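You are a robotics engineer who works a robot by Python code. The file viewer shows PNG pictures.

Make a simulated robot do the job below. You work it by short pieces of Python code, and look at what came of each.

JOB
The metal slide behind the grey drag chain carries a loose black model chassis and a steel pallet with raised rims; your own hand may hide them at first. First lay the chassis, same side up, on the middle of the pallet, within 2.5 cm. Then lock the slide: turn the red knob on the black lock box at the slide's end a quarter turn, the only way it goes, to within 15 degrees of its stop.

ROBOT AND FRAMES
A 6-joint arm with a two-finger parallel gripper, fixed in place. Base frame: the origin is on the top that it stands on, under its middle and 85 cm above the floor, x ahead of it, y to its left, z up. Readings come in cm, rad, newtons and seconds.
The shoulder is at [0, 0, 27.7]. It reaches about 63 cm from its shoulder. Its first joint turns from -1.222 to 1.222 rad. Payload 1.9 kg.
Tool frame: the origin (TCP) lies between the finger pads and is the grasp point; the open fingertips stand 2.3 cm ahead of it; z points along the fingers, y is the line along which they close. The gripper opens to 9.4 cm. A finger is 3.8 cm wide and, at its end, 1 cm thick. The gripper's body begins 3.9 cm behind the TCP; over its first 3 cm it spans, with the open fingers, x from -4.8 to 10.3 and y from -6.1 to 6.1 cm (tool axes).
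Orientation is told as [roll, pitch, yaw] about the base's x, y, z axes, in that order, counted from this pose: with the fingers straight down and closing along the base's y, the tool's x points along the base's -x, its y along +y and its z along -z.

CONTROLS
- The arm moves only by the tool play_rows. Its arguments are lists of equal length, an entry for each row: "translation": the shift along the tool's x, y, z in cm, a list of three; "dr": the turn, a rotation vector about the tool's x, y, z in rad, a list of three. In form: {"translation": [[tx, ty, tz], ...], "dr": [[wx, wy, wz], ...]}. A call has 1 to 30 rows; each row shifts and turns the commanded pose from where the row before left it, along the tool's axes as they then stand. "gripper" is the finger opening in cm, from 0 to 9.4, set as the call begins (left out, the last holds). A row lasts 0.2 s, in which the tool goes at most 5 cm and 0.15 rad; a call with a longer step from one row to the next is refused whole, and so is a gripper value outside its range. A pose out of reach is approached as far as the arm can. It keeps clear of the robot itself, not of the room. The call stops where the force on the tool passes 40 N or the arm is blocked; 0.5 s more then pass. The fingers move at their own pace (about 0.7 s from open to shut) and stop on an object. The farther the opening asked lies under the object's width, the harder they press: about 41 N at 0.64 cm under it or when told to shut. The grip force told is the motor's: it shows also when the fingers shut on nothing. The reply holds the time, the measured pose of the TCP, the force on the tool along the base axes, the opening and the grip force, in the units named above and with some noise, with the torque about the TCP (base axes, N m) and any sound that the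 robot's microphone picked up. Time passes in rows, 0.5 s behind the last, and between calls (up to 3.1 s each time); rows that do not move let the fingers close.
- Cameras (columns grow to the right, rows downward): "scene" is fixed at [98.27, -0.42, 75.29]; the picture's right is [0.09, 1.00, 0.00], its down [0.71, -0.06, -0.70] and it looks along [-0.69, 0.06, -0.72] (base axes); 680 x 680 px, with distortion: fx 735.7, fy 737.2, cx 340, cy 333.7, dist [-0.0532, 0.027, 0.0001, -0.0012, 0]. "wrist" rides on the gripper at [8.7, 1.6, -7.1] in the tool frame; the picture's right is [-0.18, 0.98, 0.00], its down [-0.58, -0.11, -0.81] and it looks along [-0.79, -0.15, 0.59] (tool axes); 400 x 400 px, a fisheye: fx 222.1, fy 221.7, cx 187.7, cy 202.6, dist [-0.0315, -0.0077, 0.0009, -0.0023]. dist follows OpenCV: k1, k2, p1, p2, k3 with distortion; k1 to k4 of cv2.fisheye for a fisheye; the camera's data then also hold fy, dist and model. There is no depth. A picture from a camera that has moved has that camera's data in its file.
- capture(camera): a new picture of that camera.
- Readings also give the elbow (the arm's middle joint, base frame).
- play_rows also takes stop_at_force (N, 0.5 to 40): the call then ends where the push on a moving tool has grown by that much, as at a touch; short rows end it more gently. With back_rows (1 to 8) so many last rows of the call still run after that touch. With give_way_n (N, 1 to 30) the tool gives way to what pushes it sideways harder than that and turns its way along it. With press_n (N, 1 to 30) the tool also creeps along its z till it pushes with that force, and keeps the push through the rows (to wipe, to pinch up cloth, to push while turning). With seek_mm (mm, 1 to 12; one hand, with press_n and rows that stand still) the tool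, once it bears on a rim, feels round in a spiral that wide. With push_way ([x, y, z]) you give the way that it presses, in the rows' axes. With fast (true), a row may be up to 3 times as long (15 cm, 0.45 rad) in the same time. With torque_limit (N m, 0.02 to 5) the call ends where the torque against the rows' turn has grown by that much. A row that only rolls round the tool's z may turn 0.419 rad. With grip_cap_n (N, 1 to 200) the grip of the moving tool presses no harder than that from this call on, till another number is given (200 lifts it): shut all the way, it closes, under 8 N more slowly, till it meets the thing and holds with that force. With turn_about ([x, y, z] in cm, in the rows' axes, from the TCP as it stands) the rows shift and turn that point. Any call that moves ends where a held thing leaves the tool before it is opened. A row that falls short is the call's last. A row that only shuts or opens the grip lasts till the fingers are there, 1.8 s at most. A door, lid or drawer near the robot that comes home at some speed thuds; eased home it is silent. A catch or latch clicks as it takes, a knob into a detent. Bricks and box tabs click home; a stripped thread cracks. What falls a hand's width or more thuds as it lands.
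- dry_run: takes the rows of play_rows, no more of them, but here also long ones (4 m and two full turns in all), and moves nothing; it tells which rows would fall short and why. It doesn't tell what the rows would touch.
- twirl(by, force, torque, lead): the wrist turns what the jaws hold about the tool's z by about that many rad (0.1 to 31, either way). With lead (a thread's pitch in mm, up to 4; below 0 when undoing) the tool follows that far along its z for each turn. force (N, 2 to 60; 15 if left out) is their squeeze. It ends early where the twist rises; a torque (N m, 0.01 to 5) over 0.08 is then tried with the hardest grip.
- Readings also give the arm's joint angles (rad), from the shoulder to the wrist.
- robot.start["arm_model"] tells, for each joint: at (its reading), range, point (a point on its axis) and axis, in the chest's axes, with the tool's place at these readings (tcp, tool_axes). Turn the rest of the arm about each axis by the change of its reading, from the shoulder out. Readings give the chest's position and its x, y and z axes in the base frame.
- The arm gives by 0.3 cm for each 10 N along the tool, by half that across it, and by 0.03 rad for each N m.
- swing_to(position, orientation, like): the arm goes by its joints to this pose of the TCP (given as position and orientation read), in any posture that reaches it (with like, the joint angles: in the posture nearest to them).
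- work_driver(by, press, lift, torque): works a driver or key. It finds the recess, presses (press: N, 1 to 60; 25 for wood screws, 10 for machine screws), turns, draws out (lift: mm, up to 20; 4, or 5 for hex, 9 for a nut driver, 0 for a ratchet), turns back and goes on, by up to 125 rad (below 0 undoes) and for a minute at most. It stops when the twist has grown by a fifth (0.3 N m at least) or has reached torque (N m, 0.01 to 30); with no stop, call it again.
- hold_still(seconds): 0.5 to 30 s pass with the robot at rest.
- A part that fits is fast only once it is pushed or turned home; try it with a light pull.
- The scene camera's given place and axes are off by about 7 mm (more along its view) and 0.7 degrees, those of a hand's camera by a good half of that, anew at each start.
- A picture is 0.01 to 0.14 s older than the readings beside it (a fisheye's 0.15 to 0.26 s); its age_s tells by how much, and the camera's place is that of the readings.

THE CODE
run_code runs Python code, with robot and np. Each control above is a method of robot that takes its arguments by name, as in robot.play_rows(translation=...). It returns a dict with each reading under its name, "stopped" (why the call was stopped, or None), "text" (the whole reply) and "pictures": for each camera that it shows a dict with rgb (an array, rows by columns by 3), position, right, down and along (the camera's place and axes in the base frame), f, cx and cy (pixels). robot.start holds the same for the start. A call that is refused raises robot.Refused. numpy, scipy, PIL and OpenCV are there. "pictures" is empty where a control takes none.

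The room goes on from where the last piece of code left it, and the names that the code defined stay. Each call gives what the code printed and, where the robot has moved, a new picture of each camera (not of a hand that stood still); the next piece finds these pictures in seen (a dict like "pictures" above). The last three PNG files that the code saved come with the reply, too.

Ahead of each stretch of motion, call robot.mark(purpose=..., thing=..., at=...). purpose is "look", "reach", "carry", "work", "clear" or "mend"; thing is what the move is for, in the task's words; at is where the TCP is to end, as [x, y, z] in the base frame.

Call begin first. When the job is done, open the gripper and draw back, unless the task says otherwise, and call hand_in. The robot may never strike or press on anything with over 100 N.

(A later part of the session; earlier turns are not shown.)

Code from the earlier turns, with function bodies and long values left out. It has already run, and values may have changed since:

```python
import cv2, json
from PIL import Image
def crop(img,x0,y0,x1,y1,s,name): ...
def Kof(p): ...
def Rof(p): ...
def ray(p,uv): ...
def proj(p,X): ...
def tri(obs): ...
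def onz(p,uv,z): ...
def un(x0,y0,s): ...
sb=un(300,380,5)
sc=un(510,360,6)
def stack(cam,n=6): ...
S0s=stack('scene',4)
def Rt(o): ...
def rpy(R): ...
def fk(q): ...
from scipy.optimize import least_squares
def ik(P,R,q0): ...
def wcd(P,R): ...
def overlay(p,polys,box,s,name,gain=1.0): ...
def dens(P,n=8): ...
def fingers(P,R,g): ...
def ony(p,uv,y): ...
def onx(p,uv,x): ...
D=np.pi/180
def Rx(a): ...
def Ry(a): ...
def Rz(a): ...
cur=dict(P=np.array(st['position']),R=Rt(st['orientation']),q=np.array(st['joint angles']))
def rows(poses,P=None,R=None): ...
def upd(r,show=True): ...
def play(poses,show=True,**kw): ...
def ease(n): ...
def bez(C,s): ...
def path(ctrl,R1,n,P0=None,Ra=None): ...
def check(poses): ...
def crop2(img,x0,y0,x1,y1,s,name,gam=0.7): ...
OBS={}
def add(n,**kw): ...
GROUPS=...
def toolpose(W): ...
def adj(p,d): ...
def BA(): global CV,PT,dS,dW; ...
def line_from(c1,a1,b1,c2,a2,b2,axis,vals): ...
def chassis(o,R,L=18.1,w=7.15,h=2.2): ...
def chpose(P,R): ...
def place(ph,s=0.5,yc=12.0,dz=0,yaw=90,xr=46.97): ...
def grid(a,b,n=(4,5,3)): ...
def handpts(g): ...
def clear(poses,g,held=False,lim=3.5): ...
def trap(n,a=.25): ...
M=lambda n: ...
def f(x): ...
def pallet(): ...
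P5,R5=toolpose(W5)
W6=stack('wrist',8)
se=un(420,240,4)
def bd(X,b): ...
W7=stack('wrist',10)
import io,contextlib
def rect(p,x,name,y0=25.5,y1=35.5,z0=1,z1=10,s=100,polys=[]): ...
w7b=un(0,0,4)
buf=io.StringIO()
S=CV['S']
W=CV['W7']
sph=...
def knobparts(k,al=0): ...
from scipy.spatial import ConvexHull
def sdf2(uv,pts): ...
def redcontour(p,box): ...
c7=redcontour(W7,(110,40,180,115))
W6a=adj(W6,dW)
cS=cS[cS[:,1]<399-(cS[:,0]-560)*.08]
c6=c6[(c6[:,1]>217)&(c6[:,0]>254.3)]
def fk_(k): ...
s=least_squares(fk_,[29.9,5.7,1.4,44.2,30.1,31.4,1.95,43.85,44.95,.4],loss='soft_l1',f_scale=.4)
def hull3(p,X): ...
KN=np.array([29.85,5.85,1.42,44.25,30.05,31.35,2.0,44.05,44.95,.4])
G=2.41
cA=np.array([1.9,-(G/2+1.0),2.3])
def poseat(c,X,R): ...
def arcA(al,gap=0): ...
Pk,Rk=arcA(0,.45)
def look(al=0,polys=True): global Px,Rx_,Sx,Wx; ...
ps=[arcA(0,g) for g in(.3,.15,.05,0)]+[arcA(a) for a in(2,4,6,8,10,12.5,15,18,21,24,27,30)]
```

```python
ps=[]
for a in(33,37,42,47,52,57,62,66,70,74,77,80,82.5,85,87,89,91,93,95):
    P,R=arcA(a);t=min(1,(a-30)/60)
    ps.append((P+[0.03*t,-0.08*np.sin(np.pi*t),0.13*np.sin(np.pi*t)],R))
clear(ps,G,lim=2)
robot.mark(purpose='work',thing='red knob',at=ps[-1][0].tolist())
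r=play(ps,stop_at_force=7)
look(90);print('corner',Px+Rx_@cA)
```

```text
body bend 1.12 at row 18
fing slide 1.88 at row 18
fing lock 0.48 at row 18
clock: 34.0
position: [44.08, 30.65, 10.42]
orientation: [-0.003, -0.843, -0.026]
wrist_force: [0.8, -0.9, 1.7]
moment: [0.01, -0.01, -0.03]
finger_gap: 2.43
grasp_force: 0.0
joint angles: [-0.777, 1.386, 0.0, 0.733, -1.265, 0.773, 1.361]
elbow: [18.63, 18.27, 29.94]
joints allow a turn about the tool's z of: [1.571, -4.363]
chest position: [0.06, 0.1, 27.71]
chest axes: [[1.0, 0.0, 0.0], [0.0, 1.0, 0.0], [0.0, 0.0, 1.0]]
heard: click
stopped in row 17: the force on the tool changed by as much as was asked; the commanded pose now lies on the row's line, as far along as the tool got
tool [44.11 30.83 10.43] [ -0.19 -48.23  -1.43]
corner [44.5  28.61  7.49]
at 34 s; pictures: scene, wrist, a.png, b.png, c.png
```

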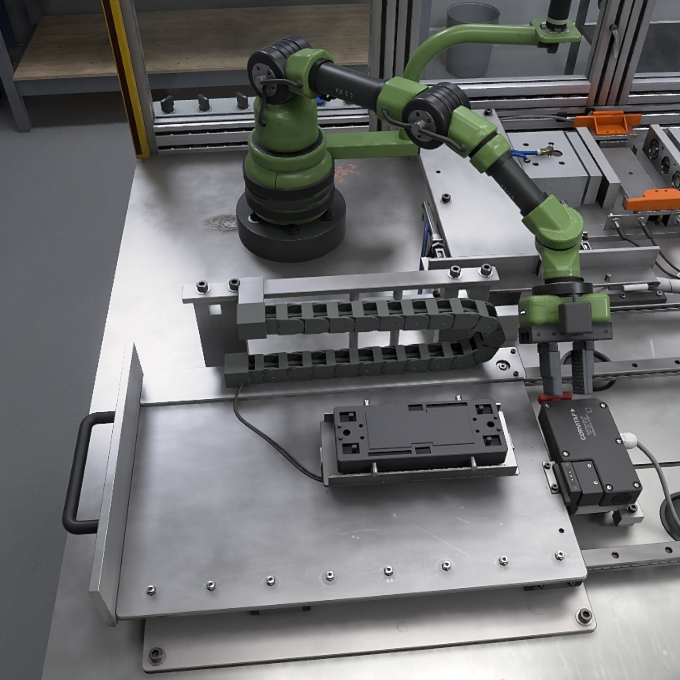

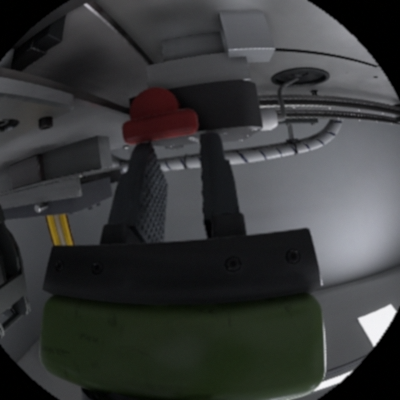

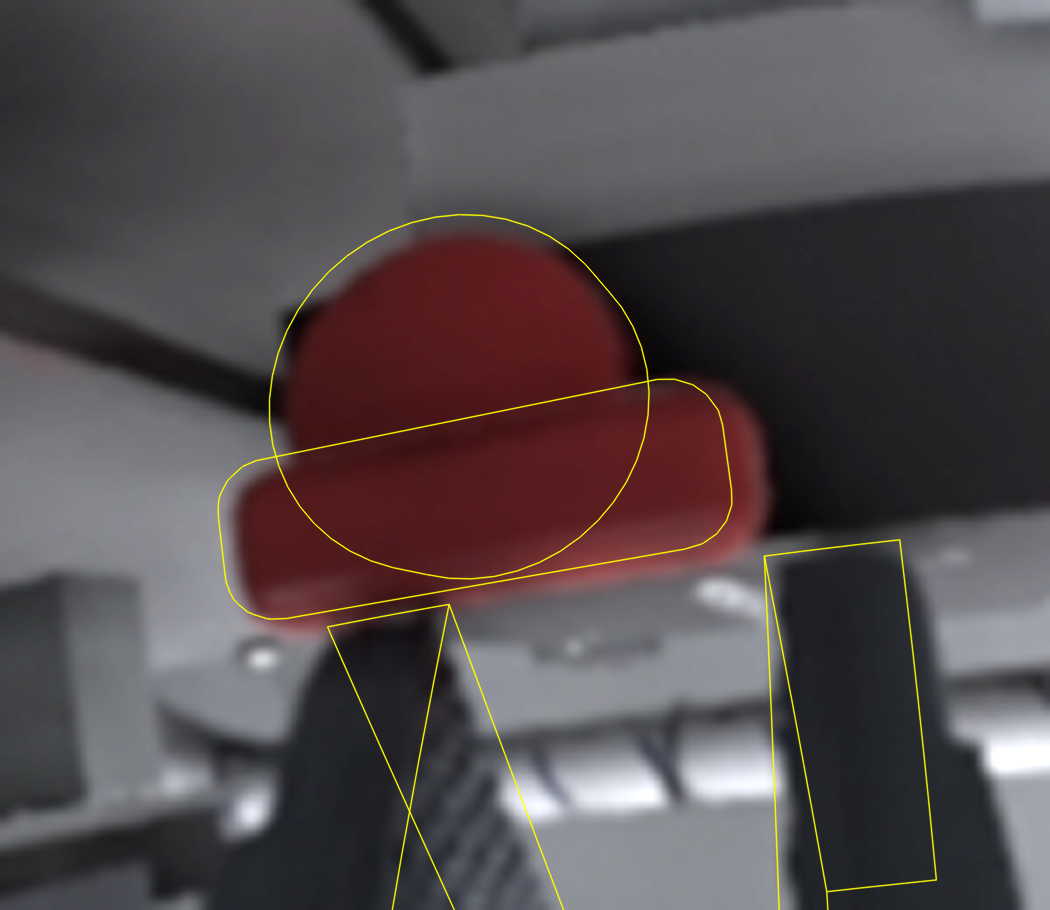

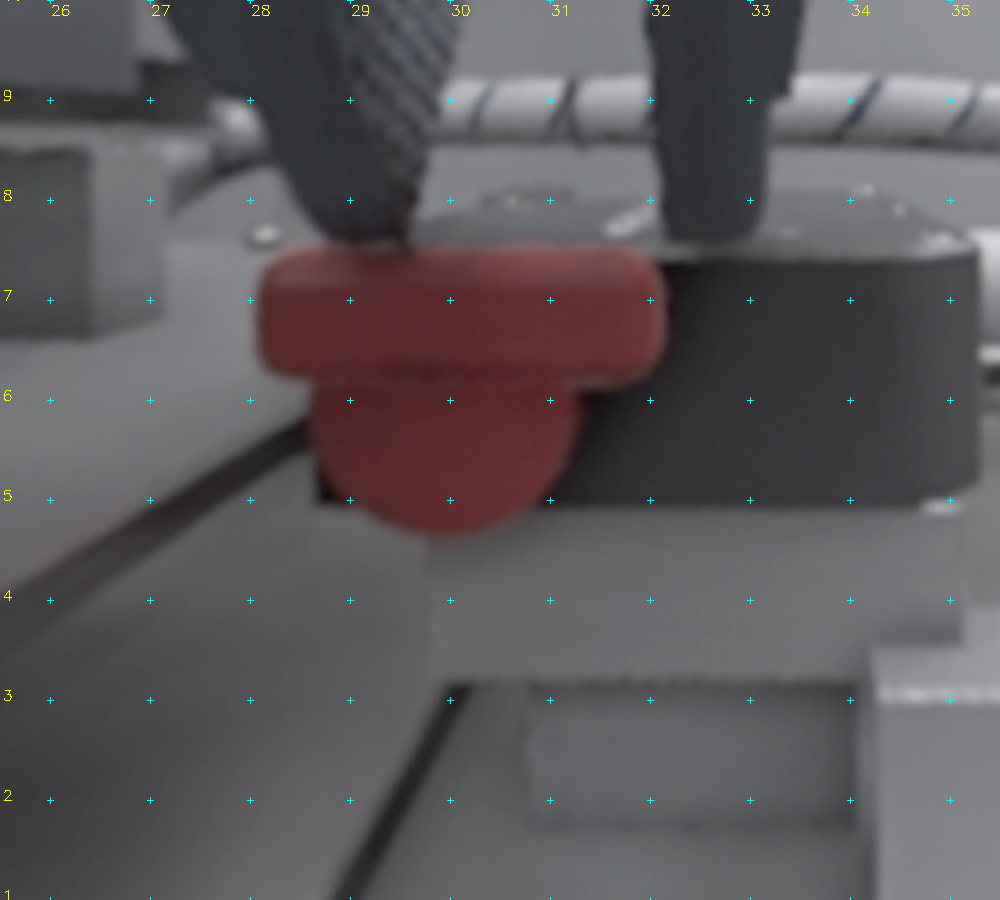

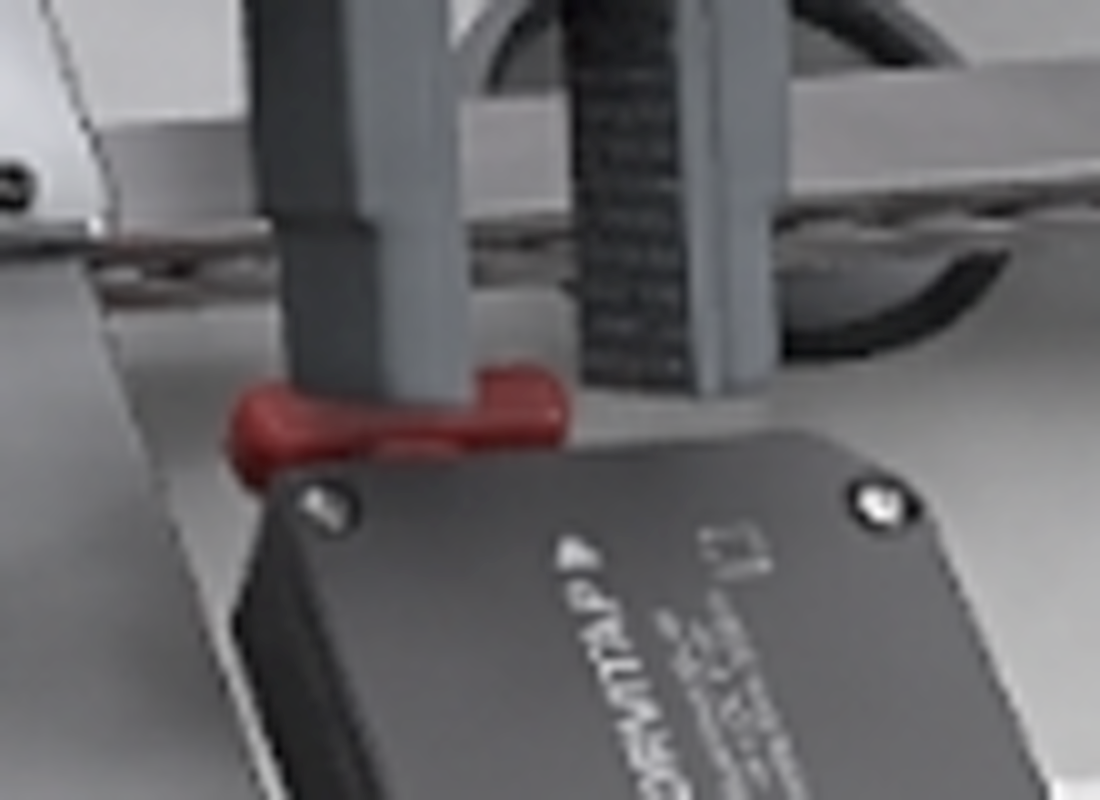

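```python
cur['P']=Px;cur['R']=Rx_
Pq=cur['P']+[-0.8,1.2,3.2];Pz=np.array([40.5,31.5,23.0])
ps1=path([cur['P']+[0,0,1.6],Pq],cur['R'],4)
ps2=path([Pq+[-1,0.5,4],Pz],cur['R'],7,P0=Pq)
clear(ps1,G,lim=2);print('-');clear(ps2,9.4,lim=2.5);check(ps1+ps2)
robot.mark(purpose='clear',thing='red knob',at=Pz.tolist())
r=play(ps1,show=False);print(r['position'],r['stopped'])
if not r['stopped']: r=play(ps2,gripper=9.4)
Sx=adj(stack('scene',3),dS);Wx=adj(stack('wrist',6),dW)
rect(Wx,44.2,'a.png')
crop2(Sx['rgb'],300,370,660,530,4,'b.png',.85)
d=np.abs(Sx['rgb'].astype(float).mean(2)/Sx['rgb'].mean()-S0s['rgb'].astype(float).mean(2)/S0s['rgb'].mean())
Image.fromarray(np.clip(d*400,0,255).astype(np.uint8)).save('c.png')
```

```text
body bend 1.46 at row 0
fing lock 0.84 at row 0
-
body bend 2.24 at row 0
fing bend 2.37 at row 0
max step 2.08 0.0 max wc 44.84
every row is in reach
[43.38, 32.05, 13.74] None
clock: 37.2
position: [40.43, 31.47, 23.1]
orientation: [-0.006, -0.842, -0.033]
wrist_force: [0.0, -0.6, 0.0]
moment: [0.02, 0.0, 0.02]
finger_gap: 9.4
grasp_force: 0.1
joint angles: [-0.852, 0.984, 0.0, 0.986, -1.18, 0.941, 1.185]
elbow: [15.2, 17.22, 39.84]
joints allow a turn about the tool's z of: [1.745, -4.189]
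chest position: [0.06, 0.1, 27.71]
chest axes: [[1.0, 0.0, 0.0], [0.0, 1.0, 0.0], [0.0, 0.0, 1.0]]
at 37 s; pictures: scene, wrist, a.png, b.png, c.png
```

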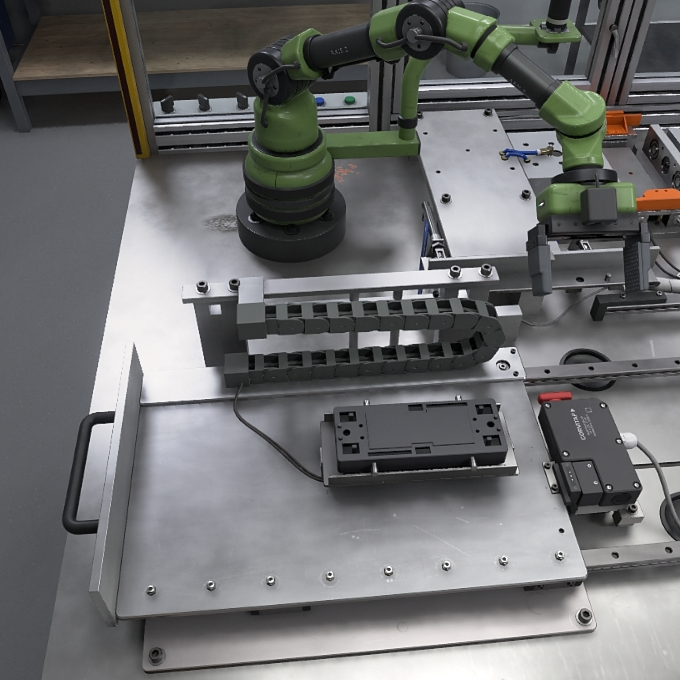

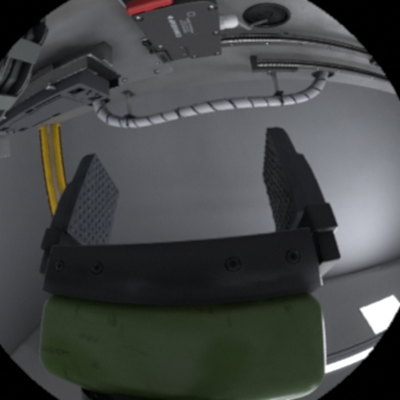

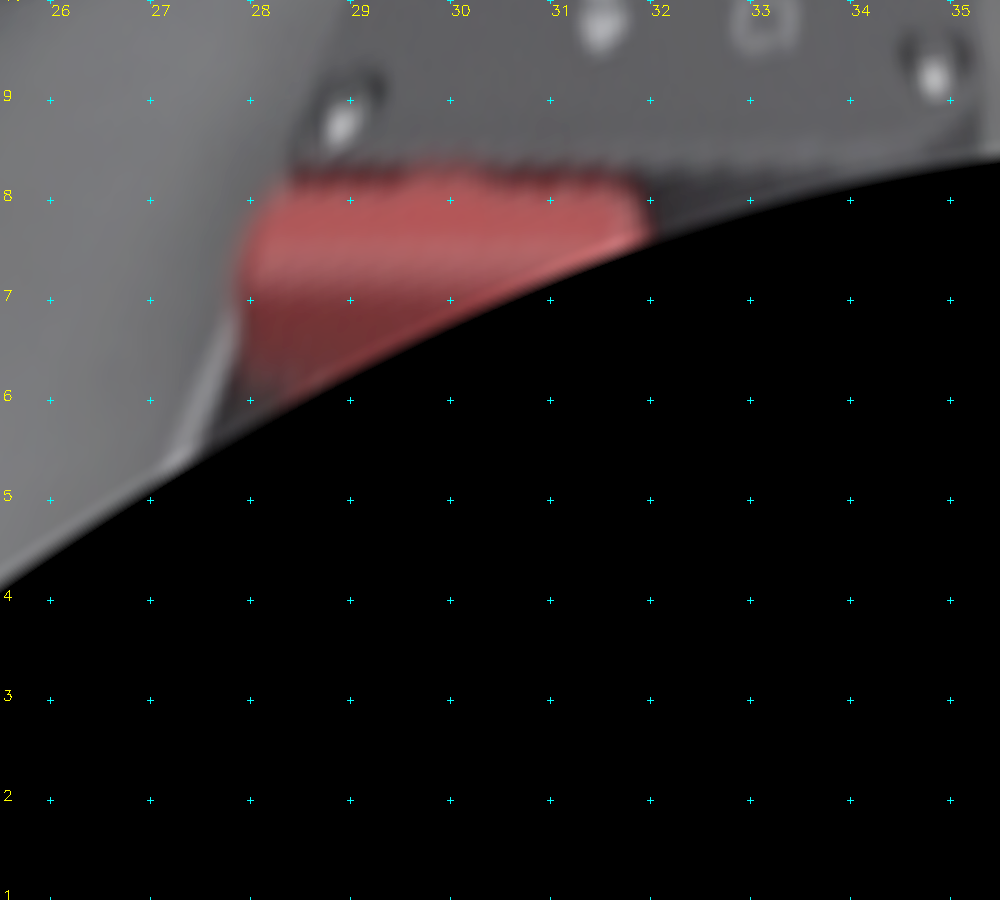

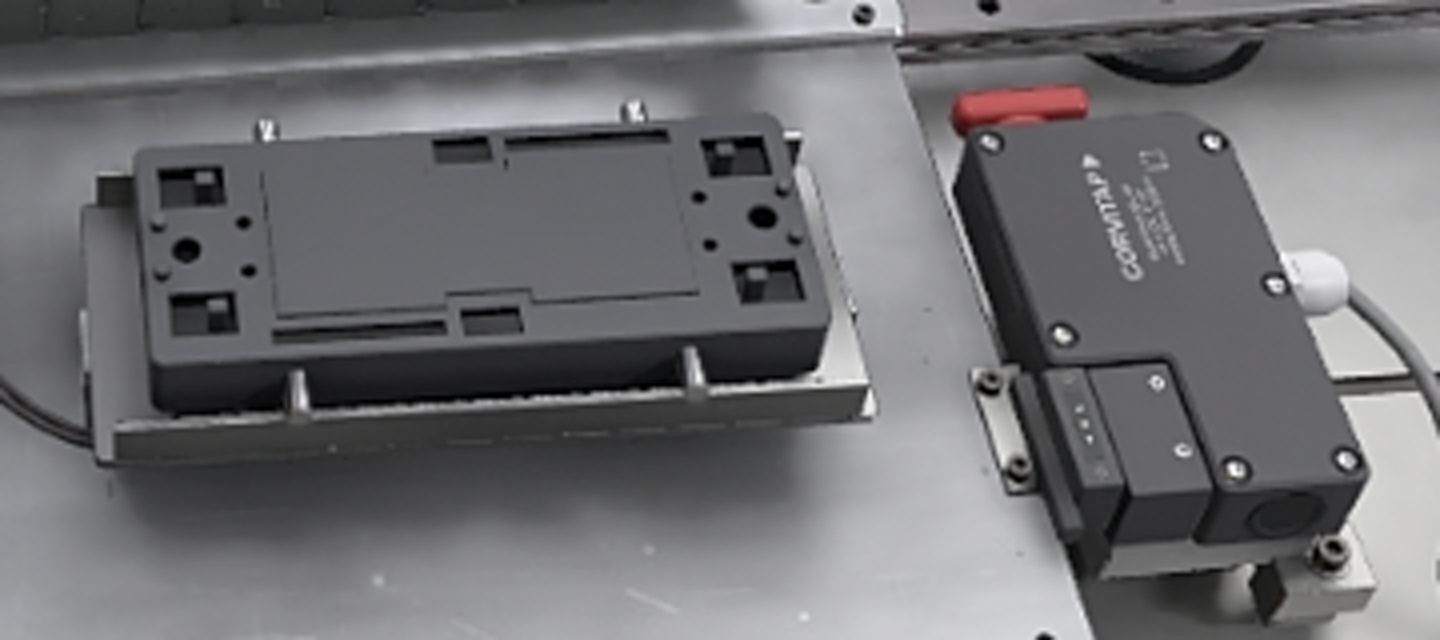

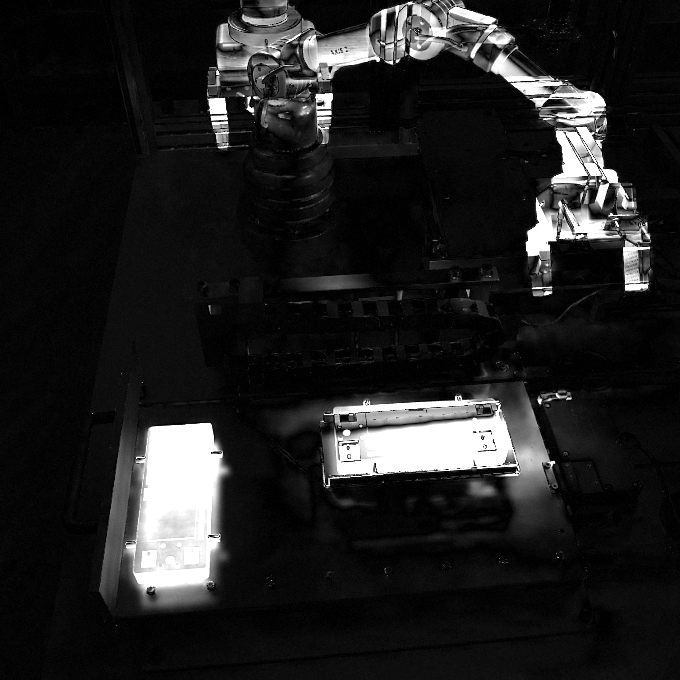

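```python
sf=un(300,370,4)
now=np.array([onz(Sx,sf(*u),8.66) for u in[(82,206),(806,166),(876,413),(97,462)]])
was=np.array([onz(Sx,u,8.66) for u in[sb(104,212),sb(1007,147),sb(1097,456),sb(128,533)]])
ang=lambda c:np.degrees(np.arctan2(*(c[1]+c[2]-c[0]-c[3])[[1,0]]))
ch=np.mean([onz(Sx,sf(*u),11.8) for u in[(186,250),(762,216)]],0)
print('pallet',was.mean(0),now.mean(0),ang(was),ang(now),'chassis',ch,'offset',np.linalg.norm((ch-now.mean(0))[:2]))
```

```text
pallet [51.16 12.01  8.66] [51.23 11.93  8.66] 90.02985818415209 88.89154779154762 chassis [51.04 11.93 11.8 ] offset 0.18835135349646168
at 37 s; pictures: none, as the robot has not moved
```

Request:
hand_in()

```text
Handed in.
```

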